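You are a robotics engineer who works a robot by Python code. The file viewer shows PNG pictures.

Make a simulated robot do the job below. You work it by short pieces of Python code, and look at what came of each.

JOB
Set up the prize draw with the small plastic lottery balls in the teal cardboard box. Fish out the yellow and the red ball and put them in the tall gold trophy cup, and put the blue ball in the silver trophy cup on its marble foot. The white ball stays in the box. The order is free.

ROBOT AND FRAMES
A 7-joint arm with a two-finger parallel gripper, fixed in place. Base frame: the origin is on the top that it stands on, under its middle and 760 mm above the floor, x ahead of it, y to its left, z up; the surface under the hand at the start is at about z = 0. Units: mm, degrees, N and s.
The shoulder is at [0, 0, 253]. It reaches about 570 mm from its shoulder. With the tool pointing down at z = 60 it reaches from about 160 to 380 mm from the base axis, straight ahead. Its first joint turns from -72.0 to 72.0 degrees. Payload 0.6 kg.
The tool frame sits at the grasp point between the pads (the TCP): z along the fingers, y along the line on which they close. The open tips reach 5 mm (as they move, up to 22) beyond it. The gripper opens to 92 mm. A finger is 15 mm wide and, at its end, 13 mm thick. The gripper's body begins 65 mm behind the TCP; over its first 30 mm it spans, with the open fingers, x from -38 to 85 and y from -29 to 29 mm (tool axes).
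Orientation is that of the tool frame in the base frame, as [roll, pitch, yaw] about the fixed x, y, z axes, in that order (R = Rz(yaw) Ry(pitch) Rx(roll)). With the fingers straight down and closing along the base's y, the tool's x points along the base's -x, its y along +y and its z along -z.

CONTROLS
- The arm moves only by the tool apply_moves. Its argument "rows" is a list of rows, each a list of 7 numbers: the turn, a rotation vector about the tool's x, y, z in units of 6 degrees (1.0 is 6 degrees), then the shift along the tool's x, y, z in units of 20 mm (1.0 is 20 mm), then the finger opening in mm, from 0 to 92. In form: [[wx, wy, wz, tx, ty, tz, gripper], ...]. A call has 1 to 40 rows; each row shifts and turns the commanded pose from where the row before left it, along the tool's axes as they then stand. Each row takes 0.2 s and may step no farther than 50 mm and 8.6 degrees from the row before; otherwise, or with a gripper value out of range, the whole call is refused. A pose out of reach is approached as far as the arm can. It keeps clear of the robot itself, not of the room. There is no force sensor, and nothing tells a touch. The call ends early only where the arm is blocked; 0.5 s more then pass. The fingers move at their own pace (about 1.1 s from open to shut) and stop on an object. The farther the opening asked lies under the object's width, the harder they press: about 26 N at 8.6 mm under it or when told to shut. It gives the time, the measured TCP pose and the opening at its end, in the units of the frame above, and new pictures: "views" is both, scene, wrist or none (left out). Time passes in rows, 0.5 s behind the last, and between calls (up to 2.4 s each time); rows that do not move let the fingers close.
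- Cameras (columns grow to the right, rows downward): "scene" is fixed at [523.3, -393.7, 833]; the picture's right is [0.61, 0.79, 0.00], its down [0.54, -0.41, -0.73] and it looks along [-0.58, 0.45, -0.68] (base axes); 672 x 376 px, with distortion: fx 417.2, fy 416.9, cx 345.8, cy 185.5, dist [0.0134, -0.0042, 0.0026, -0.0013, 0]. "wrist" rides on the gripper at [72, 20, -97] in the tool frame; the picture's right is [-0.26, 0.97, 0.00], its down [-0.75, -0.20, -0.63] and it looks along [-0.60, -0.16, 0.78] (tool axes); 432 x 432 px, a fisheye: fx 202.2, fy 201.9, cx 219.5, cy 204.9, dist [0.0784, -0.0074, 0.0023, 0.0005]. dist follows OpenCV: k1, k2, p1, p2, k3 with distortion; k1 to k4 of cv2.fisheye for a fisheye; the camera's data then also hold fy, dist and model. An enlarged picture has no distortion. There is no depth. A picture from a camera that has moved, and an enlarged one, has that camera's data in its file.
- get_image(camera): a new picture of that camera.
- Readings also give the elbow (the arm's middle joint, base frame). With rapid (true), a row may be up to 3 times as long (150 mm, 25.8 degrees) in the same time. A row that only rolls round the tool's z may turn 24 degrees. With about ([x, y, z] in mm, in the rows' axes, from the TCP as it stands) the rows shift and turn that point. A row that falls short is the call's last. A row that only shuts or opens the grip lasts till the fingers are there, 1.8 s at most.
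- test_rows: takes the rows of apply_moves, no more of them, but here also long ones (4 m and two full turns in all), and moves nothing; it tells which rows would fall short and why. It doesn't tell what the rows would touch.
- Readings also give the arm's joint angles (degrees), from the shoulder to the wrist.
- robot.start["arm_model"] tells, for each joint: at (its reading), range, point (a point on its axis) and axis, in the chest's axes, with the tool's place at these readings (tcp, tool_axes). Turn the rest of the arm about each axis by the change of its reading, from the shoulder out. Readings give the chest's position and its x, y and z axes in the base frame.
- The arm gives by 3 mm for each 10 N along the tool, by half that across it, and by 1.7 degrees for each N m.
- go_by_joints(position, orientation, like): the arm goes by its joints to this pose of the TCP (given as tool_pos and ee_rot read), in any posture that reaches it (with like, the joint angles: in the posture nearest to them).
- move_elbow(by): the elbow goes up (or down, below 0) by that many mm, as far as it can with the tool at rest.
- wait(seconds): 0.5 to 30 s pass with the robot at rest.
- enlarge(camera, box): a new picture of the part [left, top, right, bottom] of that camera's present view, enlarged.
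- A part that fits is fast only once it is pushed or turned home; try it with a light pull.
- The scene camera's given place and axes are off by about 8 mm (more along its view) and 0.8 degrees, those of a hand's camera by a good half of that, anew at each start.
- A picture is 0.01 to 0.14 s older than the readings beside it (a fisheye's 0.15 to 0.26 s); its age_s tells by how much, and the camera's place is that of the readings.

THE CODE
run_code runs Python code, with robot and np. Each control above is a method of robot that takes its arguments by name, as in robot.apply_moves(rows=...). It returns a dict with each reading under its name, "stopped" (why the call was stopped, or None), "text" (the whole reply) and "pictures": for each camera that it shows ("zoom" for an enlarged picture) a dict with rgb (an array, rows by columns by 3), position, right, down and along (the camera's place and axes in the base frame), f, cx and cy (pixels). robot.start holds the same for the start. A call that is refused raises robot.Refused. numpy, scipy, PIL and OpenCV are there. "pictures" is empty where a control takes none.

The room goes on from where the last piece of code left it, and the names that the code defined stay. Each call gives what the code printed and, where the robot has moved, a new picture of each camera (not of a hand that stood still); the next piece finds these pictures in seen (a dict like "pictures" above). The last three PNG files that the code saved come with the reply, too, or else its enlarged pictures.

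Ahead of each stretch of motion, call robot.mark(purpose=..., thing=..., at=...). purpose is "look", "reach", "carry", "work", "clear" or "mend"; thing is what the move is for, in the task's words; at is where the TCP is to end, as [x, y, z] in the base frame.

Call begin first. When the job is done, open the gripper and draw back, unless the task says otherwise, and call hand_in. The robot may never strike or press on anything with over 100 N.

Request:
begin()

```text
The code runs in /workdir/runs/start0.
time_s: 0.0
tool_pos: [234.6, 29.0, 309.5]
ee_rot: [-180.0, 0.1, 180.0]
finger_gap: 91.8
joint angles: [-8.0, 9.8, -0.6, 69.6, 0.5, 100.6, 6.9]
elbow: [55.0, 7.6, 434.6]
chest position: [-0.6, 1.2, 254.1]
chest axes: [[1.0, 0.0, 0.0], [0.0, 1.0, 0.0], [0.0, 0.0, 1.0]]
at 0 s; pictures: scene, wrist
```

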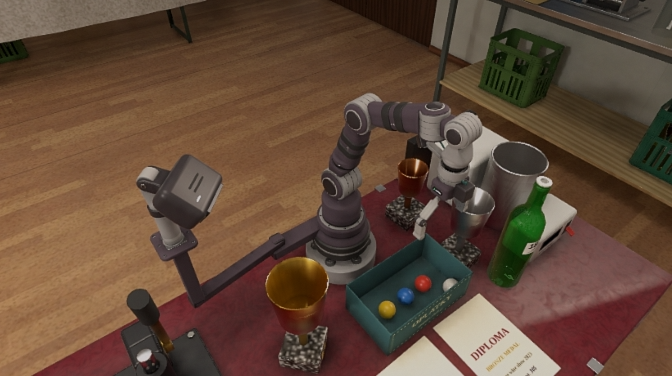

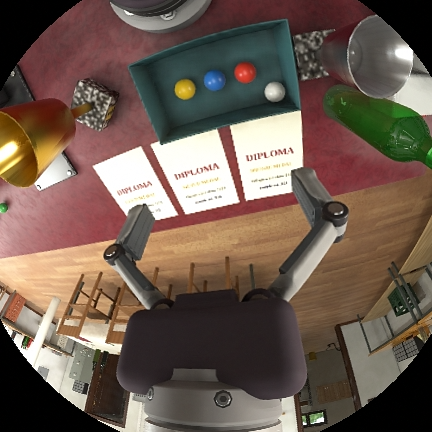

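```python
import json
print({k:v for k,v in robot.start.items() if k not in ('pictures','text')})
print(robot.start['text'])
for c,p in robot.start['pictures'].items():
    print(c,{k:v for k,v in p.items() if k!='rgb'})
from PIL import Image
r=robot.enlarge(camera='scene',box=[330,220,490,360])
print({k:v for k,v in r['pictures']['zoom'].items() if k!='rgb'}, r['pictures']['zoom']['rgb'].shape)
Z1=r['pictures']['zoom']
r=robot.enlarge(camera='scene',box=[380,120,590,300]);Z2=r['pictures']['zoom']
r=robot.enlarge(camera='scene',box=[230,240,370,376]);Z3=r['pictures']['zoom']
```

```text
{'stopped': None, 'time_s': 0.0, 'tool_pos': [234.6, 29.0, 309.5], 'ee_rot': [-180.0, 0.1, 180.0], 'finger_gap': 91.8, 'joint angles': [-8.0, 9.8, -0.6, 69.6, 0.5, 100.6, 6.9], 'elbow': [55.0, 7.6, 434.6], 'chest position': [-0.6, 1.2, 254.1], 'chest axes': [[1.0, 0.0, 0.0], [0.0, 1.0, 0.0], [0.0, 0.0, 1.0]], 'arm_model': {'at': [-7.99, 9.82, -0.57, 69.59, 0.53, 100.58, 6.9], 'range': [[-69.0, 69.0], [-84.0, 118.0], [-147.0, 147.0], [2.0, 147.0], [-84.0, 84.0], [-115.0, 115.0], [-172.0, 172.0]], 'point': [[0.0, 0.0, -103.0], [0.0, 0.0, 0.0], [9.6, 1.4, 56.2], [54.2, 7.4, 183.4], [189.3, 25.1, 231.9], [235.3, 30.6, 240.5], [235.3, 30.6, 182.5]], 'axis': [[0.0, 0.0, -1.0], [-0.1389, 0.9903, 0.0], [0.1689, 0.0237, 0.9853], [-0.1292, 0.9916, -0.0017], [0.1824, 0.0221, -0.983], [-0.1202, 0.9928, 0.0], [0.0001, 0.0, -1.0]], 'slides': [False, False, False, False, False, False, False], 'tcp': [235.3, 30.6, 56.5], 'tool_axes': [[-1.0, -0.0001, -0.0001], [-0.0001, 1.0, 0.0], [0.0001, 0.0, -1.0]]}}
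time_s: 0.0
tool_pos: [234.6, 29.0, 309.5]
ee_rot: [-180.0, 0.1, 180.0]
finger_gap: 91.8
joint angles: [-8.0, 9.8, -0.6, 69.6, 0.5, 100.6, 6.9]
elbow: [55.0, 7.6, 434.6]
chest position: [-0.6, 1.2, 254.1]
chest axes: [[1.0, 0.0, 0.0], [0.0, 1.0, 0.0], [0.0, 0.0, 1.0]]
scene {'position': array([ 523.3, -393.7,  833. ]), 'right': array([0.6107, 0.7919, 0.    ]), 'down': array([ 0.5372, -0.4143, -0.7347]), 'along': array([-0.5818,  0.4486, -0.6784]), 'f': 417.2, 'cx': 345.8, 'cy': 185.5, 'fy': 416.9, 'dist': array([ 0.0134, -0.0042,  0.0026, -0.0013,  0.    ]), 'model': 'radial', 'age_s': 0.014}
wrist {'position': array([164.4,  50.1, 408.1]), 'right': array([2.638e-01, 9.646e-01, 1.000e-04]), 'down': array([ 0.7531, -0.2061,  0.6248]), 'along': array([ 0.6027, -0.1648, -0.7808]), 'f': 202.2, 'cx': 219.5, 'cy': 204.9, 'fy': 201.9, 'dist': array([ 0.0784, -0.0074,  0.0023,  0.0005]), 'model': 'fisheye', 'age_s': 0.194}
{'position': array([ 523.3, -393.7,  833. ]), 'right': array([0.6107, 0.7919, 0.    ]), 'down': array([ 0.5372, -0.4143, -0.7347]), 'along': array([-0.5818,  0.4486, -0.6784]), 'f': 1130.4, 'cx': 162.1, 'cy': -93.1, 'age_s': 0.014} (378, 672, 3)
at 0 s; pictures: 002_zoom.png, 003_zoom.png, 004_zoom.png
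```

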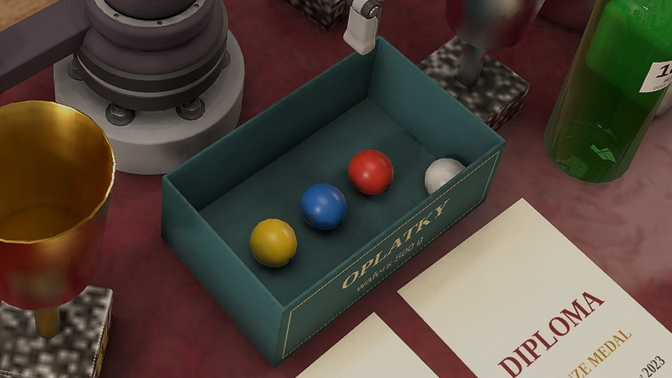

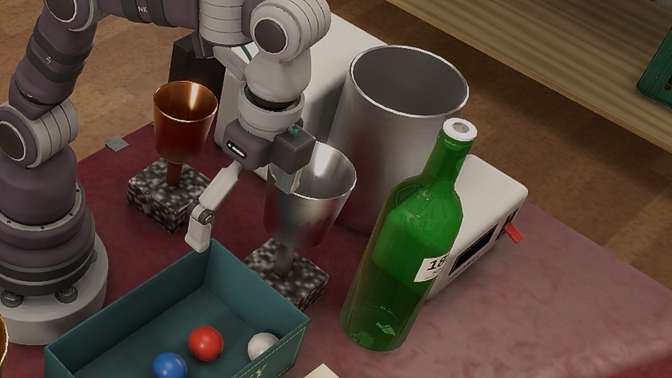

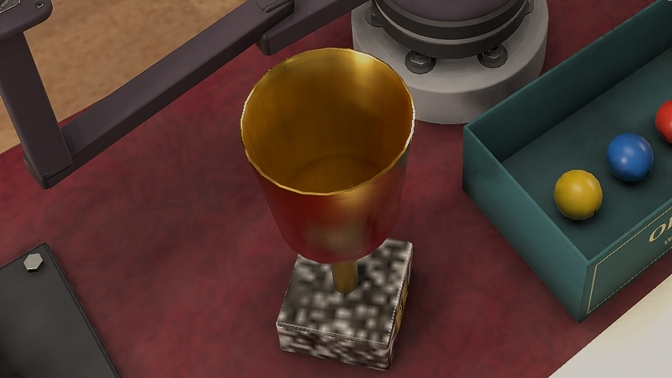

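```python
r=robot.enlarge(camera='wrist',box=[120,10,320,160]);W1=r['pictures']['zoom']
r=robot.enlarge(camera='wrist',box=[280,0,432,170]);W2=r['pictures']['zoom']
r=robot.enlarge(camera='wrist',box=[0,60,140,200]);W3=r['pictures']['zoom']
for w in (W1,W2,W3): print({k:v for k,v in w.items() if k!='rgb'}, w['rgb'].shape)
```

```text
{'position': array([164.4,  50.1, 408.1]), 'right': array([2.638e-01, 9.646e-01, 1.000e-04]), 'down': array([ 0.7531, -0.2061,  0.6248]), 'along': array([ 0.6027, -0.1648, -0.7808]), 'f': 298.2, 'cx': 214.5, 'cy': 460.4, 'age_s': 0.194} (432, 432, 3)
{'position': array([164.4,  50.1, 408.1]), 'right': array([2.638e-01, 9.646e-01, 1.000e-04]), 'down': array([ 0.7531, -0.2061,  0.6248]), 'along': array([ 0.6027, -0.1648, -0.7808]), 'f': 219.7, 'cx': -39.3, 'cy': 470.9, 'age_s': 0.194} (432, 432, 3)
{'position': array([164.4,  50.1, 408.1]), 'right': array([2.638e-01, 9.646e-01, 1.000e-04]), 'down': array([ 0.7531, -0.2061,  0.6248]), 'along': array([ 0.6027, -0.1648, -0.7808]), 'f': 203.8, 'cx': 436.9, 'cy': 436.9, 'age_s': 0.194} (432, 432, 3)
at 0 s; pictures: 005_zoom.png, 006_zoom.png, 007_zoom.png
```

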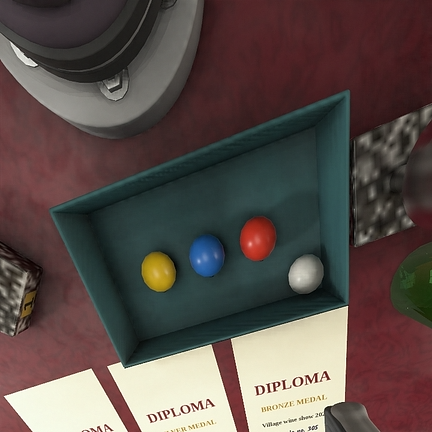

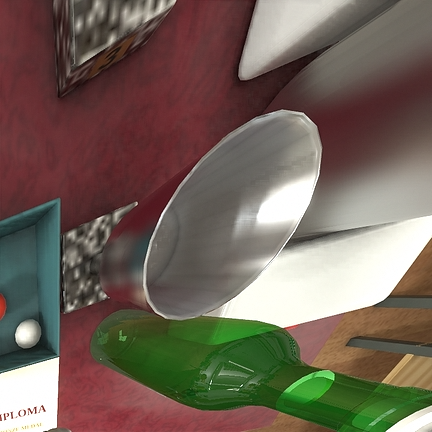

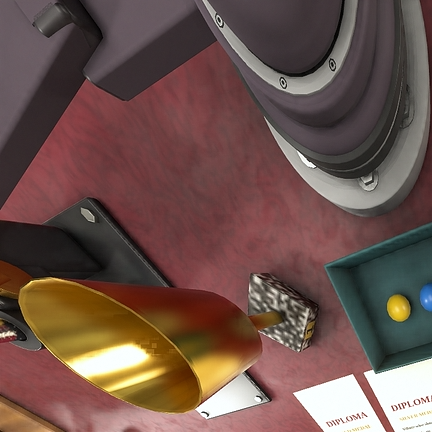

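```python
import cv2
np.set_printoptions(precision=1,suppress=True)
def ray(p,u,v):
    if 'dist' in p and p.get('dist') is not None:
        K=np.array([[p['f'],0,p['cx']],[0,p['fy'],p['cy']],[0,0,1]])
        pt=np.array([[[u,v]]],float)
        if p['model']=='fisheye': x,y=cv2.fisheye.undistortPoints(pt,K,np.array(p['dist']))[0,0]
        else: x,y=cv2.undistortPoints(pt,K,np.array(p['dist']))[0,0]
    else: x,y=(u-p['cx'])/p['f'],(v-p['cy'])/p['f']
    d=x*np.array(p['right'])+y*np.array(p['down'])+np.array(p['along'])
    return np.array(p['position'],float),d/np.linalg.norm(d)
def proj(p,X):
    X=np.atleast_2d(np.array(X,float))-np.array(p['position'])
    c=np.stack([X@p['right'],X@p['down'],X@p['along']],1)
    if 'dist' in p and p.get('dist') is not None:
        K=np.array([[p['f'],0,p['cx']],[0,p['fy'],p['cy']],[0,0,1]])
        if p['model']=='fisheye': return cv2.fisheye.projectPoints(c[None],np.zeros(3),np.zeros(3),K,np.array(p['dist']))[0][0]
        return cv2.projectPoints(c,np.zeros(3),np.zeros(3),K,np.array(p['dist']))[0][:,0]
    return np.stack([p['f']*c[:,0]/c[:,2]+p['cx'],p['f']*c[:,1]/c[:,2]+p['cy']],1)
def tri(*rs):
    A=np.zeros((3,3));b=np.zeros(3)
    for o,d in rs:
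        M=np.eye(3)-np.outer(d,d);A+=M;b+=M@o
    X=np.linalg.solve(A,b)
    return X,[round(float(np.linalg.norm(np.cross(X-o,d))),1) for o,d in rs]
def onz(r,z):
    o,d=r;return o+d*(z-o[2])/d[2]
S={'y':(273.5,242.5),'b':(324,206),'r':(370.5,172),'w':(446,179),'c1':(164,177),'c2':(379,37),'c3':(505,142),'c4':(285,308)}
W={'y':(158.5,272),'b':(207,256),'r':(258,238),'w':(306,274),'c1':(51,210),'c2':(349,91),'c3':(348,305),'c4':(125,366)}
for k in S:
    a,b=ray(Z1,*S[k]),ray(W1,*W[k])
    print(k,*tri(a,b),'z15',onz(a,15),onz(b,15))
# table points: diploma corners
for s,w in (((522,198),(347,306)),((398,291),(231,338)),((374,313),(214,344))):
    a,b=ray(Z1,*s),ray(W1,*w);print(*tri(a,b),onz(a,0),onz(b,0))
print(onz(ray(Z1,274,367),0),onz(ray(Z1,162,237),0))
```

```text
y [190.7 -23.    9.6] [0.0, 0.0] z15 [192.9 -25.4  15. ] [190.3 -22.   15. ]
b [190.6  34.1   8. ] [0.3, 0.3] z15 [193.2  30.3  15. ] [190.4  34.6  15. ]
r [189.5  91.5   4.4] [0.8, 0.8] z15 [193.3  84.6  15. ] [189.5  91.   15. ]
w [235.7 137.2   7.5] [2.3, 2.3] z15 [237.2 130.2  15. ] [235.8 137.4  15. ]
c1 [120.7 -82.4  74.7] [0.9, 0.9] z15 [ 89.9 -57.5  15. ] [ 111.9 -106.7   15. ]
c2 [116.5 166.5  61.1] [1.1, 1.1] z15 [ 91.4 199.1  15. ] [111. 183.  15.]
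c3 [263.  161.9  70.7] [2.6, 2.6] z15 [243.  199.4  15. ] [281.1 183.1  15. ]
c4 [261.3 -81.6  76.4] [0.4, 0.4] z15 [240.4 -56.   15. ] [ 278.9 -106.2   15. ]
[284.8 184.1  -3.7] [4.6, 4.6] [284.2 176.6   0. ] [286.4 187.    0. ]
[282.2  35.7  -1. ] [5.2, 5.2] [279.3  30.9  -0. ] [285.7  39.5   0. ]
[283.7  10.5  -5.3] [7.0, 7.0] [280.8   2.5   0. ] [287.2  15.9   0. ]
[265.3 -88.3   0. ] [126.9 -88.1   0. ]
at 0 s; pictures: none, as the robot has not moved
```

```python
def zoom(cam,box):
    return robot.enlarge(camera=cam,box=box)['pictures']['zoom']
ZA=zoom('scene',[400,170,512,245])
ZB=zoom('scene',[285,215,397,290])
ZC=zoom('scene',[360,265,472,328])
```

```text
at 0 s; pictures: 008_zoom.png, 009_zoom.png, 010_zoom.png
```

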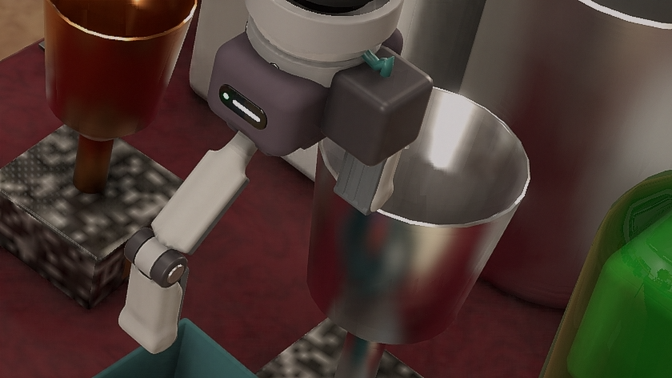

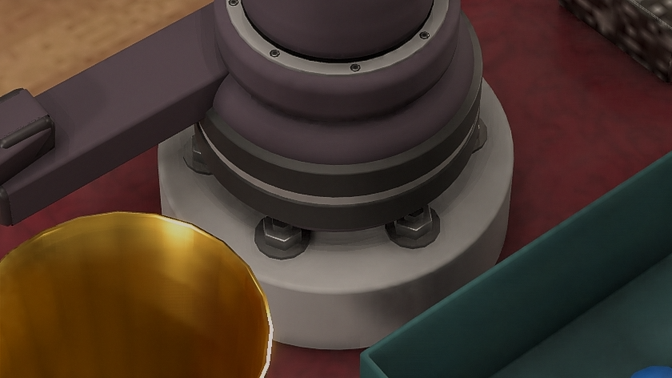

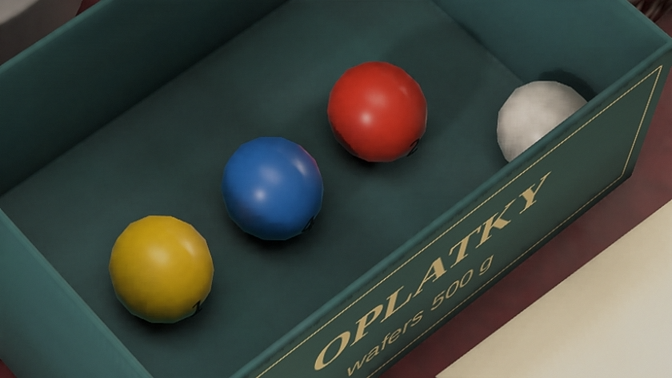

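```python
def up(img,box,s,name):
    im=Image.fromarray(img).crop(box);im=im.resize((im.width*s,im.height*s),Image.LANCZOS);im.save(name)
up(robot.start['pictures']['wrist']['rgb'],(0,0,432,432),3,'w0.png')
WF=zoom('wrist',[90,150,370,340])
Image.fromarray(WF['rgb']).resize((864,864),Image.LANCZOS).save('wf.png')
print({k:v for k,v in WF.items() if k!='rgb'})
```

```text
{'position': array([164.4,  50.1, 408.1]), 'right': array([0.3, 1. , 0. ]), 'down': array([ 0.8, -0.2,  0.6]), 'along': array([ 0.6, -0.2, -0.8]), 'f': 233.8, 'cx': 194.0, 'cy': 147.0, 'age_s': 0.194}
at 0 s; pictures: w0.png, wf.png
```

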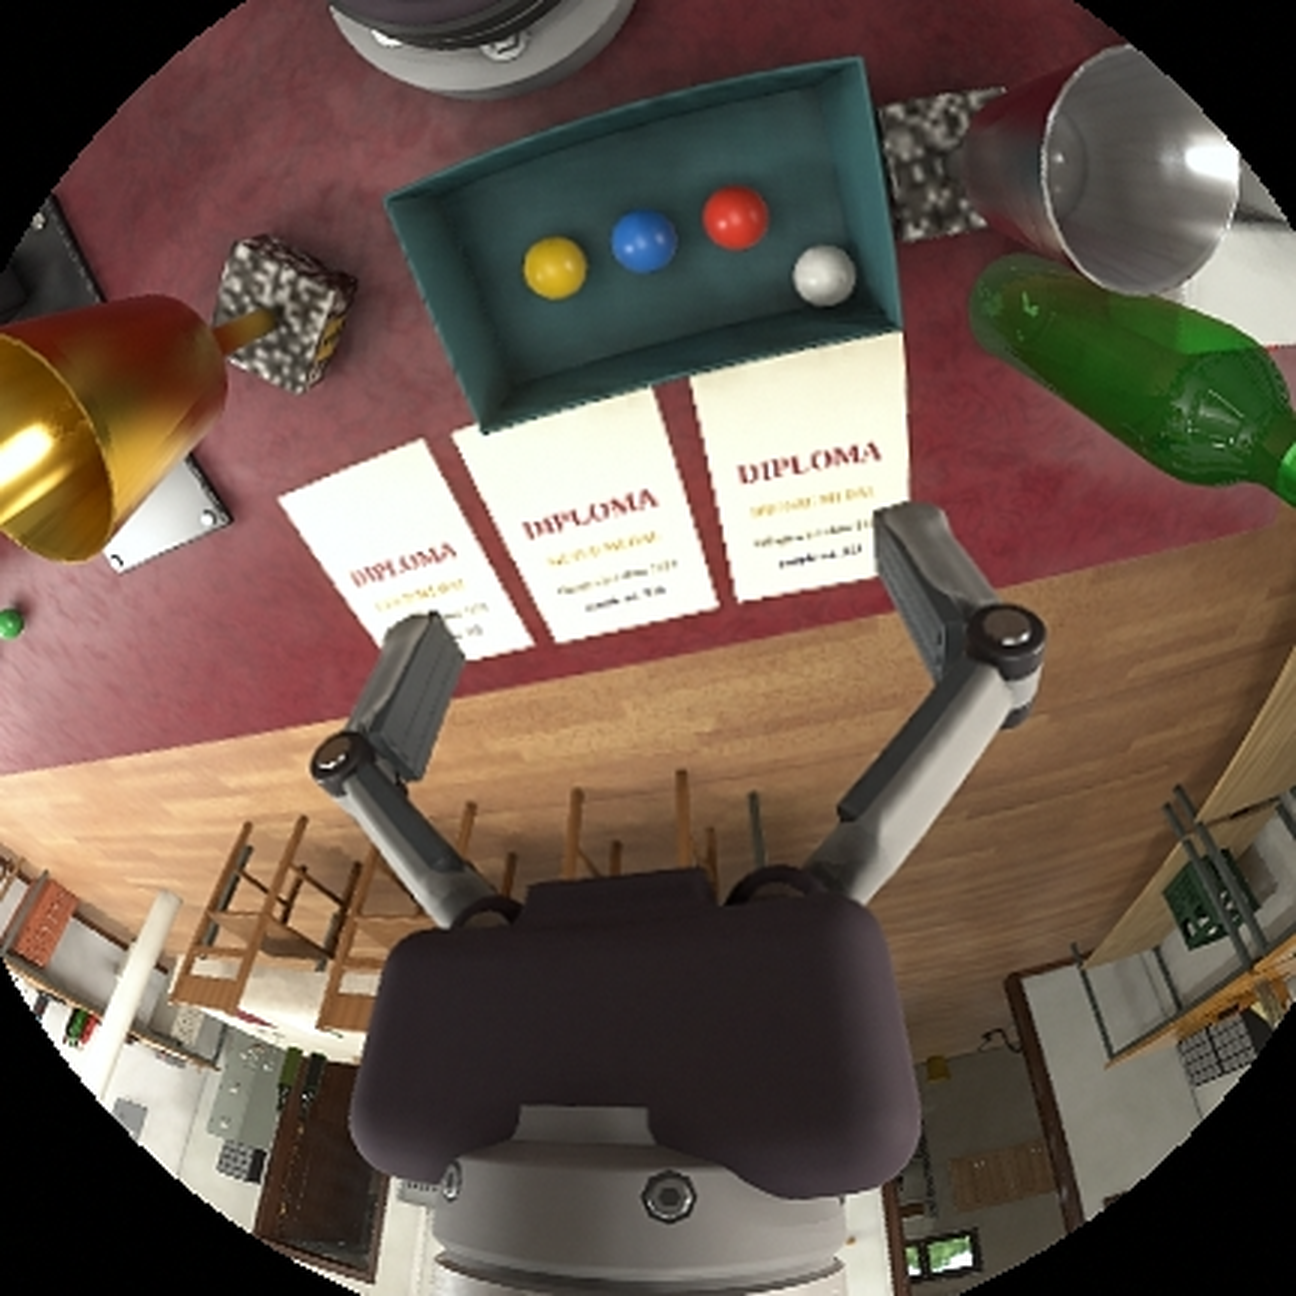

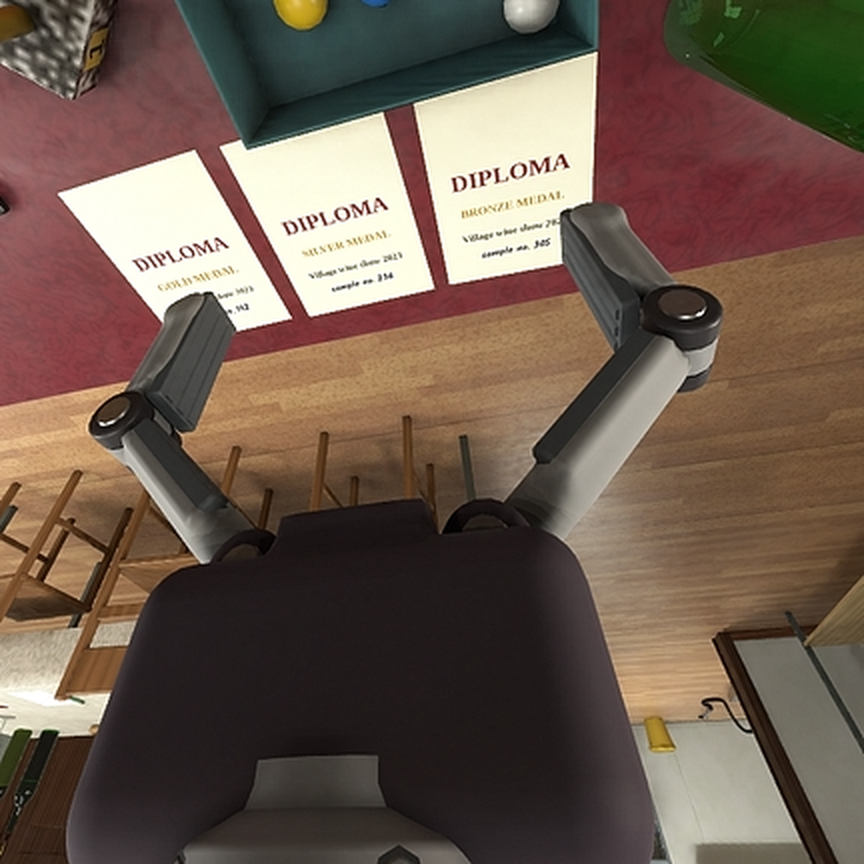

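```python
np.set_printoptions(precision=2,suppress=True)
from PIL import ImageDraw
def show(p,name,s=2,pts=None,curves=None,grid=True):
    im=Image.fromarray(p['rgb']);im=im.resize((im.width*s,im.height*s),Image.LANCZOS);d=ImageDraw.Draw(im)
    for c in (curves or []):
        q=(proj(p,c)+0.5)*s-0.5
        for x,y in q: d.ellipse([x-1,y-1,x+1,y+1],fill=(0,255,255))
    for c in (pts or []):
        x,y=(proj(p,c)[0]+0.5)*s-0.5
        d.line([x-6,y,x+6,y],fill=(255,0,255));d.line([x,y-6,x,y+6],fill=(255,0,255))
    im.save(name)
ZG=zoom('scene',[240,245,352,320])
show(ZG,'a.png');show(W3,'b.png');show(W2,'c.png')
```

```text
at 0 s; pictures: a.png, b.png, c.png
```

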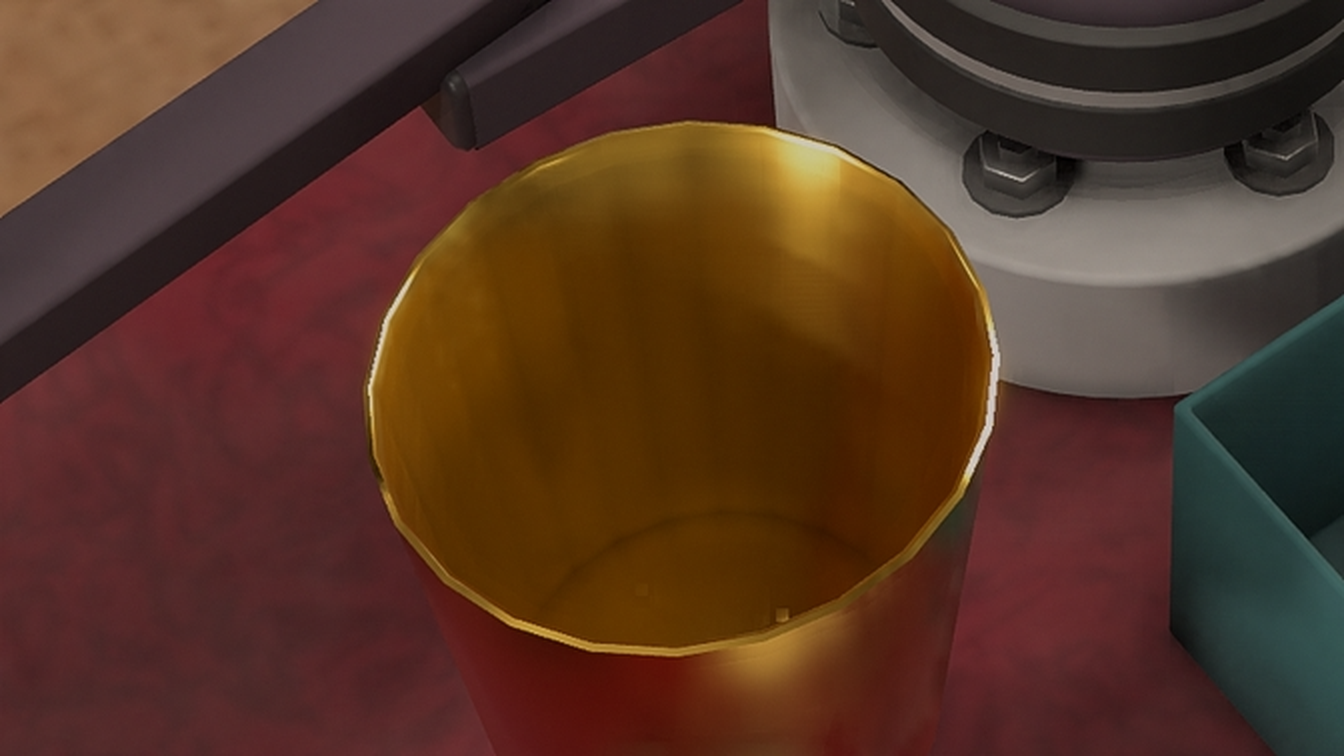

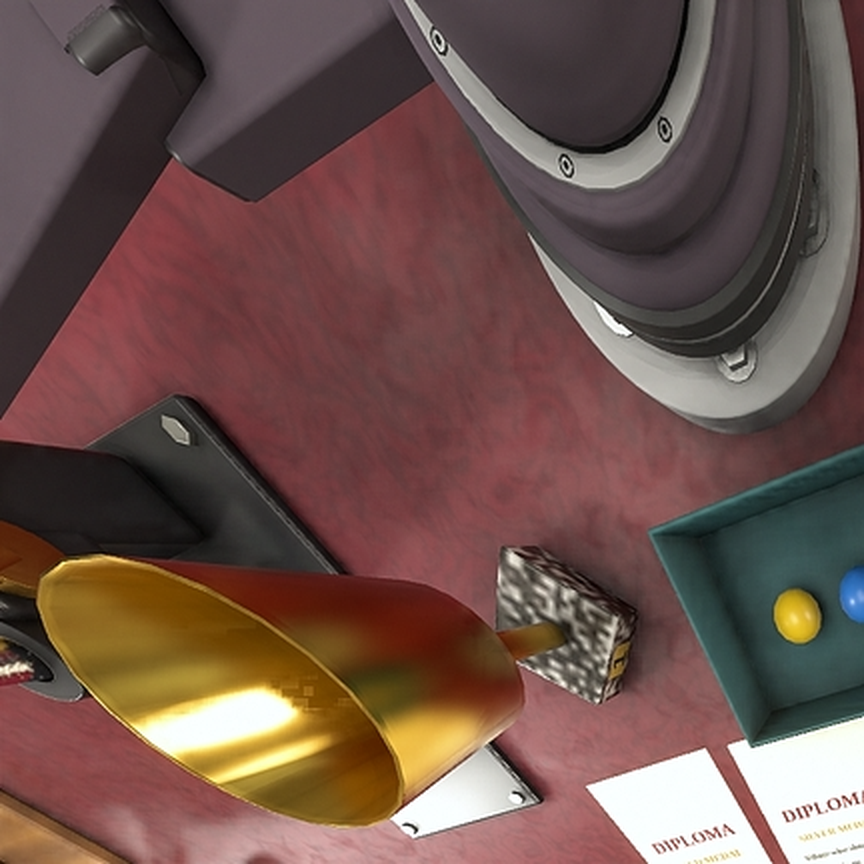

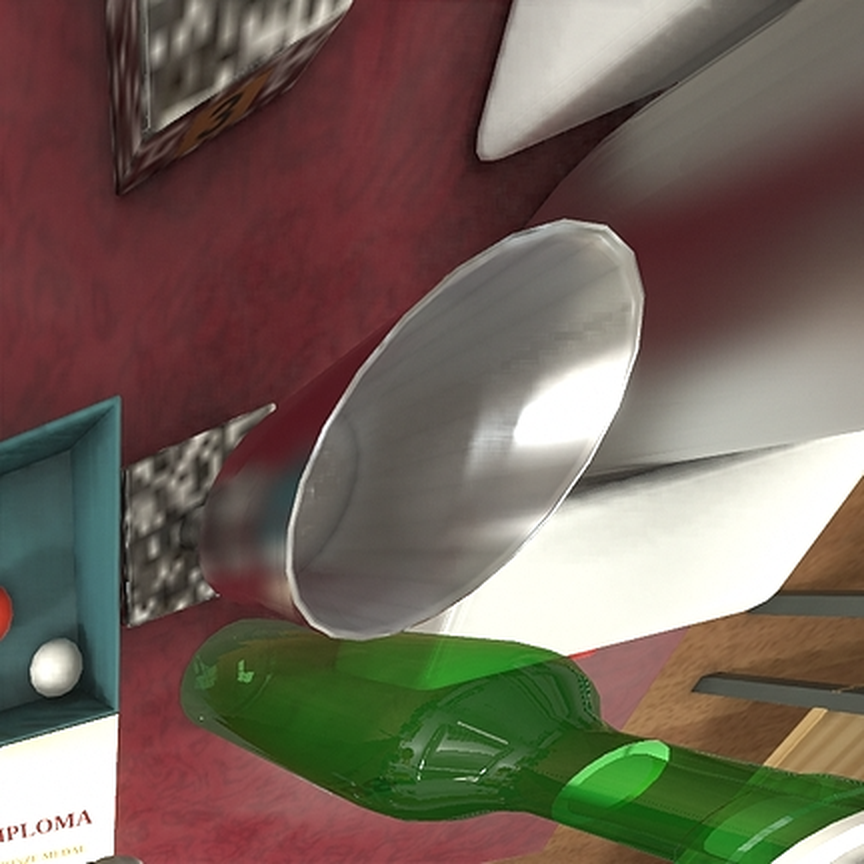

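```python
from scipy.optimize import least_squares
from scipy.spatial.transform import Rotation as Rot
def RR(e): return Rot.from_euler('xyz',e,degrees=True).as_matrix()
def h(L,s=2): return [((u+0.5)/s-0.5,(v+0.5)/s-0.5) for u,v in L]
def ballpts(p,col,seed=None):
    hsv=cv2.cvtColor(p['rgb'],cv2.COLOR_RGB2HSV).astype(int);H,Sa,V=hsv[...,0],hsv[...,1],hsv[...,2]
    if col=='y': m=(H>17)&(H<35)&(Sa>120)&(V>45)
    if col=='b': m=(H>100)&(H<125)&(Sa>120)&(V>40)
    if col=='r': m=((H<8)|(H>172))&(Sa>140)&(V>55)
    n,l,st,ce=cv2.connectedComponentsWithStats(m.astype(np.uint8))
    i=min([i for i in range(1,n) if st[i,4]>60],key=lambda i:np.hypot(*(ce[i]-seed)))
    c=max(cv2.findContours((l==i).astype(np.uint8),cv2.RETR_EXTERNAL,cv2.CHAIN_APPROX_NONE)[0],key=len)
    hull=cv2.convexHull(c)[:,0].astype(float)
    cc=hull.mean(0);return hull+0.5*(hull-cc)/np.linalg.norm(hull-cc,axis=1)[:,None]
def cone(p,pts):
    D=np.array([ray(p,*q)[1] for q in pts]);n=np.linalg.lstsq(D,np.ones(len(D)),rcond=None)[0]
    a=np.arccos(1/np.linalg.norm(n));return n/np.linalg.norm(n),a
cones={}
for k,sd in (('y',(160,270)),('b',(273,188)),('r',(377,111))):
    cones['s',k]=cone(ZC,ballpts(ZC,k,sd));cones['w',k]=cone(W1,ballpts(W1,k,W[k]))
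    for c,p in (('s',ZC),('w',W1)):
        d,a=cones[c,k];X=onz((p['position'],d),21);print(k,c,X,np.linalg.norm(X-p['position'])*np.sin(a))
goldS=h([(366,390),(385,310),(468,204),(540,160),(690,122),(770,127),(900,183),(985,290),(999,360),(993,430),(965,490),(915,555),(835,610),(750,645),(680,655),(590,648),(515,625),(445,585),(395,525),(372,460)])
goldW=h([(37,600),(42,577),(66,558),(108,556),(155,570),(215,598),(290,648),(350,700),(390,750),(404,790),(398,812),(370,825),(320,824),(265,808),(190,770),(110,710),(60,655)])
silW=h([(567,219),(605,224),(635,252),(645,298),(637,355),(610,425),(570,495),(520,555),(450,608),(390,635),(335,638),(302,620),(287,570),(290,515),(315,445),(360,370),(410,310),(470,258),(520,232)])
silS=[(435,88),(470,99),(500,120),(520,145),(529,175),(524,198),(505,214),(475,223),(440,226),(410,222),(383,211),(330,172),(319,150)]
for s,w in zip([(275,52),(355,68),(425,36)],h([(438,40),(566,164),(665,128)])):
    X,e=tri(ray(ZB,*s),ray(W3,*w));print(X,e,np.hypot(*X[:2]),np.degrees(np.arctan2(X[1],X[0])))
T0=np.array(robot.start['tool_pos']);R0=RR(robot.start['ee_rot'])
for w in h([(115,411),(684,305)]):
    o,d=ray(WF,*w);o=R0.T@(o-T0);d=R0.T@d;print(o,o+d*(11-o[0])/d[0])
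o,d=ray(ZA,176,273);o=R0.T@(o-T0);d=R0.T@d;print(o+d*(-11-o[0])/d[0])
```

```text
y s [194.45 -27.56  21.  ] 18.367421245192624
y w [189.88 -21.28  21.  ] 19.22729301334765
b s [194.66  27.05  21.  ] 18.427401956630668
b w [189.71  33.9   21.  ] 19.357486697448888
r s [195.23  81.53  21.  ] 18.41920962714733
r w [189.56  89.45  21.  ] 18.53973414733483
[ 11.71 -47.62 146.74] [2.0, 2.0] 49.037460808477476 -76.18641327545811
[ 38.55 -24.6  144.43] [2.2, 2.2] 45.72737153958445 -32.54397194889771
[ 41.43  11.94 143.08] [2.4, 2.4] 43.11246417054136 16.077314213415836
[ 70.03  21.1  -98.72] [ 11.   -51.45 -40.5 ]
[ 70.03  21.1  -98.72] [ 11.    54.2  -40.97]
[-11.   -50.72 -26.74]
at 0 s; pictures: none, as the robot has not moved
```

```python
Ps=robot.start['pictures']['scene'];Pw=robot.start['pictures']['wrist']
def corr(r,dp,dw):
    return r[0]+dp, Rot.from_rotvec(np.radians(dw)).apply(r[1])
def perp(r,X,sig):  # angular residual, deg/sig
    v=X-r[0];v=v/np.linalg.norm(v);return np.degrees(np.cross(v,r[1]))/sig
def circ(r,c,z,R,sig):
    X=onz(r,z);return (np.hypot(*(X[:2]-c))-R)/sig
obs=dict(gS=[ray(ZG,*q) for q in goldS],gW=[ray(W3,*q) for q in goldW],sS=[ray(ZA,*q) for q in silS],sW=[ray(W2,*q) for q in silW],
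 scS=[ray(ZB,*q) for q in [(275,52),(355,68),(425,36),(233,3)]],scW=[ray(W3,*q) for q in h([(438,40),(566,164),(665,128)])],
 cS=[ray(Z1,*S[k]) for k in ('c1','c2','c3','c4')],cW=[ray(W1,*W[k]) for k in ('c1','c2','c3','c4')],
 bot=[ray(Z1,162,237),ray(Z1,274,367)],dS=ray(Z1,522,198),dW=ray(WF,*h([(598,52)])[0]),
 kW=[ray(WF,*w) for w in h([(115,411),(684,305)])],kS=ray(ZA,176,273),
 ftW=[ray(W3,*q) for q in h([(690,422),(735,433),(775,425),(810,398),(838,350),(856,280)])],ftS=[ray(ZB,*q) for q in [(280,343),(320,349),(355,349),(499,262)]])
names=dict(sp=[0,0,0],sw=[0,0,0],wp=[0,0,0],ww=[0,0,0],y=[190,-22],b=[190,34],r=[190,90],rad=[19],fl=[2],g=[200,-190,250,55],s=[190,220,200,45],sc=[45,145,-72],c=[120,-82,117,166,263,162,261,-82],bh=[72],d=[285,184],k=[11,53,-38],ft=[85])
def unpack(x):
    o={};i=0
    for k,v in names.items(): o[k]=x[i:i+len(v)];i+=len(v)
    return o
def res(x):
    o=unpack(x);cs=lambda r:corr(r,o['sp'],o['sw']);cw=lambda r:corr(r,o['wp'],o['ww']);e=[]
    e+=[o['sp']@Ps['right']/4.5,o['sp']@Ps['down']/4.5,o['sp']@Ps['along']/8]+list(o['sw']/0.5)+list(o['wp']/2.8)+list(o['ww']/0.3)+[(o['fl'][0]-2)/1]
    for k in 'ybr':
        X=np.r_[o[k],o['rad']+o['fl']]
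        for c,p,f,sg in (('s',Ps,cs,.03),('w',Pw,cw,.12)):
            r=f((p['position'],cones[c,k][0]));e+=list(perp(r,X,sg));e+=[(np.linalg.norm(X-r[0])*np.sin(cones[c,k][1])-o['rad'][0])/.5]
    for k in 'gs':
        c=o[k];e+=[circ(cs(r),c[:2],c[2],c[3],1) for r in obs[k+'S']]+[circ(cw(r),c[:2],c[2],c[3],1) for r in obs[k+'W']]
    R,z,a=o['sc'];sc=lambda i:np.array([R*np.cos(np.radians(a+45*i)),R*np.sin(np.radians(a+45*i)),z])
    for i,r in zip((0,1,2,-1),obs['scS']): e+=list(perp(cs(r),sc(i),.04))
    for i,r in enumerate(obs['scW']): e+=list(perp(cw(r),sc(i),.15))
    C=o['c'].reshape(4,2)
    for i in range(4): X=np.r_[C[i],o['bh']];e+=list(perp(cs(obs['cS'][i]),X,.08))+list(perp(cw(obs['cW'][i]),X,.2))
    for i,r in zip((0,3),obs['bot']): e+=list(perp(cs(r),np.r_[C[i],0],.12))
    X=np.r_[o['d'],0.3];e+=list(perp(cs(obs['dS']),X,.05))+list(perp(cw(obs['dW']),X,.2))
    a,b,c=o['k']
    for sg,r in zip((-1,1),obs['kW']): e+=list(perp(cw(r),T0+R0@[a,sg*b,c],.6))
    e+=list(perp(cs(obs['kS']),T0+R0@[-a,-b,c],.12))
    e+=[circ(cw(r),np.zeros(2),0,o['ft'][0],1.5) for r in obs['ftW']]+[circ(cs(r),np.zeros(2),0,o['ft'][0],1.5) for r in obs['ftS']]
    return np.array(e)
x0=np.concatenate([np.array(v,float) for v in names.values()])
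sol=least_squares(res,x0,loss='soft_l1');BA=unpack(sol.x);sd=unpack(np.sqrt(np.diag(np.linalg.inv(sol.jac.T@sol.jac))))
for k in BA: print(k,BA[k],'+-',sd[k])
print(sol.cost,len(sol.fun));print(np.round(sol.fun,1))
```

```text
sp [-12.99  -5.65 -10.31] +- [3.53 4.76 5.68]
sw [ 0.87 -0.18 -0.45] +- [0.29 0.22 0.29]
wp [-0.11  1.97 -4.61] +- [1.19 0.97 2.55]
ww [-0.44 -0.12 -0.34] +- [0.23 0.23 0.27]
y [189.52 -21.33] +- [1.38 1.24]
b [189.78  33.25] +- [1.37 1.31]
r [190.28  87.93] +- [1.43 1.47]
rad [18.53] +- [0.28]
fl [3.12] +- [1.35]
g [ 148.11 -207.43  238.44   51.46] +- [1.19 1.5  2.09 0.34]
s [180.94 216.05 202.54  43.79] +- [1.43 2.16 2.46 0.47]
sc [ 46.48 149.48 -73.3 ] +- [0.44 1.91 0.6 ]
c [121.13 -79.16 122.03 157.72 260.59 157.11 258.07 -79.27] +- [1.39 1.26 1.59 1.82 1.89 2.14 1.73 1.67]
bh [82.2] +- [1.88]
d [279.72 183.76] +- [2.29 2.48]
k [  8.21  56.08 -33.29] +- [1.54 1.28 3.08]
ft [85.27] +- [1.19]
27.601891257907702 182
[-2.8  0.7  1.5  1.7 -0.4 -0.9 -0.   0.7 -1.6 -1.5 -0.4 -1.1  1.1  0.2
  0.2  0.  -0.6 -0.2 -0.4  0.1  0.9  0.2  0.2 -0.  -0.5 -0.3 -0.2 -0.
  1.1  0.1 -0.1 -0.1 -0.4 -0.2  0.2  0.  -0.5  0.   0.4  0.5  0.2  0.3
  0.4  0.1  0.4  0.3  0.6  0.2  0.3 -0.1  0.3  0.1 -0.1 -0.   0.6  0.4
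 -0.1 -0.  -0.   0.4  0.6 -0.4 -1.5 -2.9 -2.3 -0.6  0.6  0.9 -0.3 -0.7
 -0.6 -0.8 -0.6 -0.1 -0.6  0.3 -0.4 -0.5  0.2  1.3  0.7 -0.6 -0.4 -0.1
 -1.1 -0.1  0.2  0.1  0.2  0.1 -0.1 -0.3 -0.5  0.4  0.9 -0.3 -0.5 -0.1
  0.7 -0.1  0.3  0.1 -0.1  0.   0.3 -0.   0.6  0.6 -0.1 -0.3 -0.   0.2
 -0.1 -0.3 -0.1 -0.6 -0.3  0.3 -0.3 -0.   0.2  0.1  0.2 -0.1  0.2  0.3
 -0.1  0.   0.2  0.1  0.4 -0.  -0.  -0.4 -0.1  0.2  0.3 -0.  -0.1 -0.4
  0.   0.2  0.3 -0.1  0.1  0.5  0.4  0.   0.1 -0.1  0.  -0.6 -0.4  0.1
 -1.1 -0.6  0.1 -0.   0.6  0.5  0.5 -3.9 -1.1  0.7 -0.1  0.8  0.6 -0.3
  0.5  0.1 -0.5 -0.4  0.4 -0.4 -0.4 -0.2 -0.3 -0.6  0.4  0.2  0.3  0.6]
at 0 s; pictures: none, as the robot has not moved
```

```python
cs=lambda r:corr(r,BA['sp'],BA['sw']);cw=lambda r:corr(r,BA['wp'],BA['ww'])
def onaxis(r,c):
    o,d=r;t=((np.array(c)-o[:2])@d[:2])/(d[:2]@d[:2]);return o+t*d
# bottle
for z in (0,): 
    pts=[onz(cs(ray(Z2,*q)),z) for q in [(341,318),(352,343),(378,352),(403,342)]];print('bottle foot',pts)
print('bottle top',[onz(cs(ray(Z2,460,129)),z) for z in (280,300,320,340)])
print('bucket rim',[onz(cs(ray(Z2,408,82)),z) for z in (180,200,220,240)])
print('bronze rim',[onz(cs(ray(Z2,186,101)),z) for z in (150,170,190)], onz(cs(ray(Z2,173,184)),35))
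print('mast head',[onz(cs(ray(Ps,190,190)),z) for z in (250,300,350,400)], 'elbow of mast',[onz(cs(ray(Ps,197,300)),z) for z in (80,100,120)])
print('mast clamp',tri(cs(ray(ZG,237,74)),cw(ray(W3,126,100))))
# cup floors
for z in (110,120,130,140,150):
    print(z,'gold floor R',[round(np.hypot(*(onz(cs(ray(ZG,*q)),z)[:2]-BA['g'][:2])),1) for q in h([(720,512),(600,552),(860,552)])],
      'outer',round(np.hypot(*(onz(cs(ray(Z3,335,263)),z)[:2]-BA['g'][:2])),1),
      'silver floor R',[round(np.hypot(*(onz(cw(ray(W2,*q)),z)[:2]-BA['s'][:2])),1) for q in h([(358,460),(340,415),(335,535)])],'outer',round(np.hypot(*(onz(cs(ray(ZA,385,344)),z)[:2]-BA['s'][:2])),1))
from scipy.interpolate import CubicSpline, PchipInterpolator
def Rphi(phi): return Rot.from_euler('z',phi,degrees=True).as_matrix()@np.diag([-1.,1,-1])
CMD=dict(p=np.array([235.0,29.6,309.6]),phi=0.0,g=92.0)
def rounded(P,rad):
    P=[np.array(p,float) for p in P];out=[P[0]]
    for i in range(1,len(P)-1):
        a,b,c=P[i-1],P[i],P[i+1];r=rad[i-1] if hasattr(rad,'__len__') else rad
        p0=b+(a-b)*min(r/np.linalg.norm(a-b),1 if i==1 else .5);p2=b+(c-b)*min(r/np.linalg.norm(c-b),1 if i==len(P)-2 else .5)
        out+=[(1-t)**2*p0+2*t*(1-t)*b+t*t*p2 for t in np.linspace(0,1,30)]
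    out.append(P[-1]);return np.array(out)
def plan(P,phi=None,g=None,rad=60,vmax=38,acc=12,v0=0,v1=0,grange=(0,1),prange=(0,1),start=None):
    st=start or CMD;C=rounded([st['p']]+list(P),rad)
    s=np.r_[0,np.cumsum(np.linalg.norm(np.diff(C,axis=0),axis=1))];L=s[-1]
    ss=np.linspace(0,L,2000);sm=(ss[1:]+ss[:-1])/2
    v=np.minimum(vmax,np.minimum(np.sqrt(v0**2+2*acc*sm),np.sqrt(v1**2+2*acc*(L-sm))))
    t=np.r_[0,np.cumsum(np.diff(ss)/v)];n=int(np.ceil(t[-1]));si=np.interp(np.linspace(0,t[-1],n+1)[1:],t,ss)
    phi=st['phi'] if phi is None else phi;g=st['g'] if g is None else g;out=[]
    for i,x in enumerate(si):
        u=(i+1)/n;f=np.clip((u-prange[0])/(prange[1]-prange[0]),0,1);f=0.5*f+0.5*f*f*(3-2*f)
        out.append(dict(p=np.array([np.interp(x,s,C[:,k]) for k in range(3)]),phi=st['phi']+(phi-st['phi'])*f,g=g if u>=grange[0] else st['g']))
    return out
def torows(tr,start=None):
    a=start or CMD;rows=[]
    for b in tr:
        Ra=Rphi(a['phi']);w=Rot.from_matrix(Ra.T@Rphi(b['phi'])).as_rotvec(degrees=True)/6;t=Ra.T@(b['p']-a['p'])/20
        rows.append([float(x) for x in (*w,*t,b['g'])]);a=b
    return rows
LOG=[]
def run(tr,views='none'):
    global CMD
    r=robot.apply_moves(rows=torows(tr),views=views);CMD=dict(tr[-1]);LOG.append(r)
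    print('cmd',CMD,'\n',r['text']);return r
PHI=55
tr=plan([[189.5,-21.3,190],[189.5,-21.3,115]],phi=PHI,g=58,rad=80,vmax=34,prange=(0,0.95))
print(np.array(torows(tr)));print(robot.test_rows(rows=torows(tr))['text'])
t2=plan([[189.5,-21.3,28]],start=tr[-1]);t3=plan([[189.5,-21.3,295],[148,-207,295],[148,-207,210]],start=t2[-1],rad=[110,50])
print(len(tr+t2+t3),robot.test_rows(rows=torows(tr+t2+t3))['text'])
```

```text
bottle foot [array([253.05, 248.65,   0.  ]), array([282.02, 230.82,   0.  ]), array([307.06, 244.08,   0.  ]), array([316.18, 277.45,   0.  ])]
bottle top [array([272.71, 293.5 , 280.  ]), array([281.46, 267.97, 300.  ]), array([290.22, 242.43, 320.  ]), array([298.98, 216.9 , 340.  ])]
bucket rim [array([143.43, 446.82, 180.  ]), array([154.85, 420.49, 200.  ]), array([166.27, 394.16, 220.  ]), array([177.68, 367.83, 240.  ])]
bronze rim [array([-14.28, 239.95, 150.  ]), array([  1.32, 220.94, 170.  ]), array([ 16.92, 201.93, 190.  ])] [  3.15 219.25  35.  ]
mast head [array([-157.62, -260.53,  250.  ]), array([ -99.3 , -272.65,  300.  ]), array([ -40.99, -284.77,  350.  ]), array([  17.33, -296.89,  400.  ])] elbow of mast [array([ -37.24, -337.52,   80.  ]), array([ -22.49, -339.19,  100.  ]), array([  -7.75, -340.85,  120.  ])]
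mast clamp (array([ -11.4 , -166.2 ,  101.14]), [0.1, 0.1])
110 gold floor R [np.float64(57.4), np.float64(55.8), np.float64(53.1)] outer 23.7 silver floor R [np.float64(37.3), np.float64(34.8), np.float64(38.4)] outer 27.7
120 gold floor R [np.float64(50.9), np.float64(49.7), np.float64(47.7)] outer 29.0 silver floor R [np.float64(30.7), np.float64(30.3), np.float64(31.9)] outer 36.7
130 gold floor R [np.float64(44.3), np.float64(43.6), np.float64(42.6)] outer 34.3 silver floor R [np.float64(24.2), np.float64(26.7), np.float64(25.7)] outer 45.9
140 gold floor R [np.float64(37.8), np.float64(37.7), np.float64(37.8)] outer 39.7 silver floor R [np.float64(18.0), np.float64(24.3), np.float64(19.9)] outer 55.2
150 gold floor R [np.float64(31.3), np.float64(32.1), np.float64(33.7)] outer 45.1 silver floor R [np.float64(12.6), np.float64(23.4), np.float64(14.9)] outer 64.5
[[ 0.    0.   -0.71  0.11 -0.12  0.28 58.  ]
 [ 0.    0.   -1.    0.32 -0.31  0.79 58.  ]
 [ 0.    0.   -1.2   0.58 -0.45  1.29 58.  ]
 [ 0.    0.   -1.31  0.66 -0.4   1.49 58.  ]
 [ 0.    0.   -1.33  0.56 -0.24  1.57 58.  ]
 [ 0.    0.   -1.27  0.41 -0.11  1.63 58.  ]
 [ 0.    0.   -1.12  0.21 -0.03  1.47 58.  ]
 [ 0.    0.   -0.88  0.05 -0.    0.9  58.  ]
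 [ 0.    0.   -0.35  0.    0.    0.32 58.  ]]
every row is in reach
31 every row is in reach
at 0 s; pictures: scene, wrist
```

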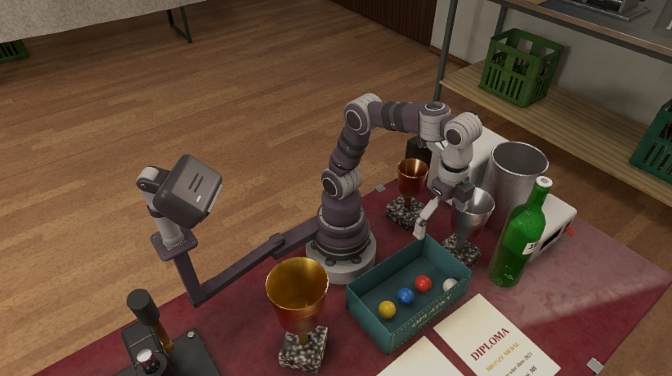

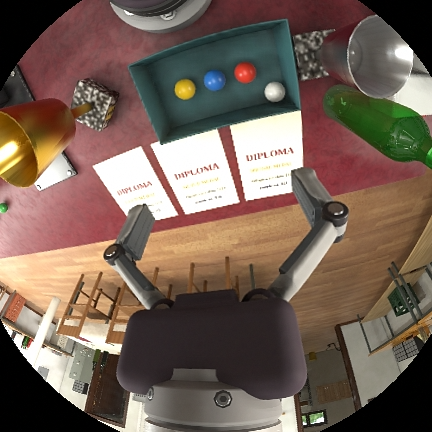

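```python
robot.mark(purpose='reach',thing='yellow ball',at=[189.5,-21.3,28])
tr=plan([[189.5,-21.3,190],[189.5,-21.3,100]],phi=PHI,g=58,rad=80,vmax=34,prange=(0,0.95))
r=run(tr)
```

```text
cmd {'p': array([189.5, -21.3, 100. ]), 'phi': np.float64(55.0), 'g': 58} 
 time_s: 2.6
tool_pos: [189.0, -21.0, 99.4]
ee_rot: [179.8, 0.2, -125.1]
finger_gap: 58.3
joint angles: [0.3, 14.6, -7.5, 132.7, -2.4, 33.0, -61.1]
elbow: [71.3, -1.2, 430.0]
joints allow a turn about the tool's z of: [230.0, -110.0]
chest position: [-0.6, 1.2, 254.1]
chest axes: [[1.0, 0.0, 0.0], [0.0, 1.0, 0.0], [0.0, 0.0, 1.0]]
at 3 s; pictures: scene, wrist
```

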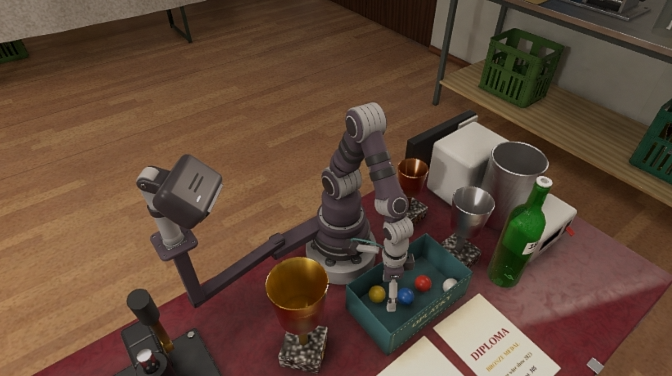

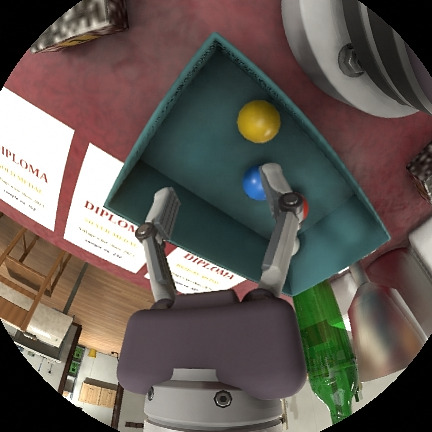

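```python
P1=seen['wrist'];S1=seen['scene']
print({k:v for k,v in P1.items() if k!='rgb'})
ZD=robot.enlarge(camera='scene',box=[330,220,490,360])['pictures']['zoom']
WD=zoom('wrist',[190,70,330,210])
show(ZD,'a.png');show(WD,'b.png');show(P1,'c.png',s=3,pts=[[189.5,-21.3,21],[189.8,33.3,21],[190.3,88,21]]+[np.r_[c,82] for c in BA['c'].reshape(4,2)])
```

```text
{'position': array([133.7, -69. , 197.7]), 'right': array([-0.64,  0.77,  0.  ]), 'down': array([0.6 , 0.5 , 0.62]), 'along': array([ 0.48,  0.4 , -0.78]), 'f': 202.2, 'cx': 219.5, 'cy': 204.9, 'fy': 201.9, 'dist': array([ 0.08, -0.01,  0.  ,  0.  ]), 'model': 'fisheye', 'age_s': 0.204}
at 3 s; pictures: a.png, b.png, c.png
```

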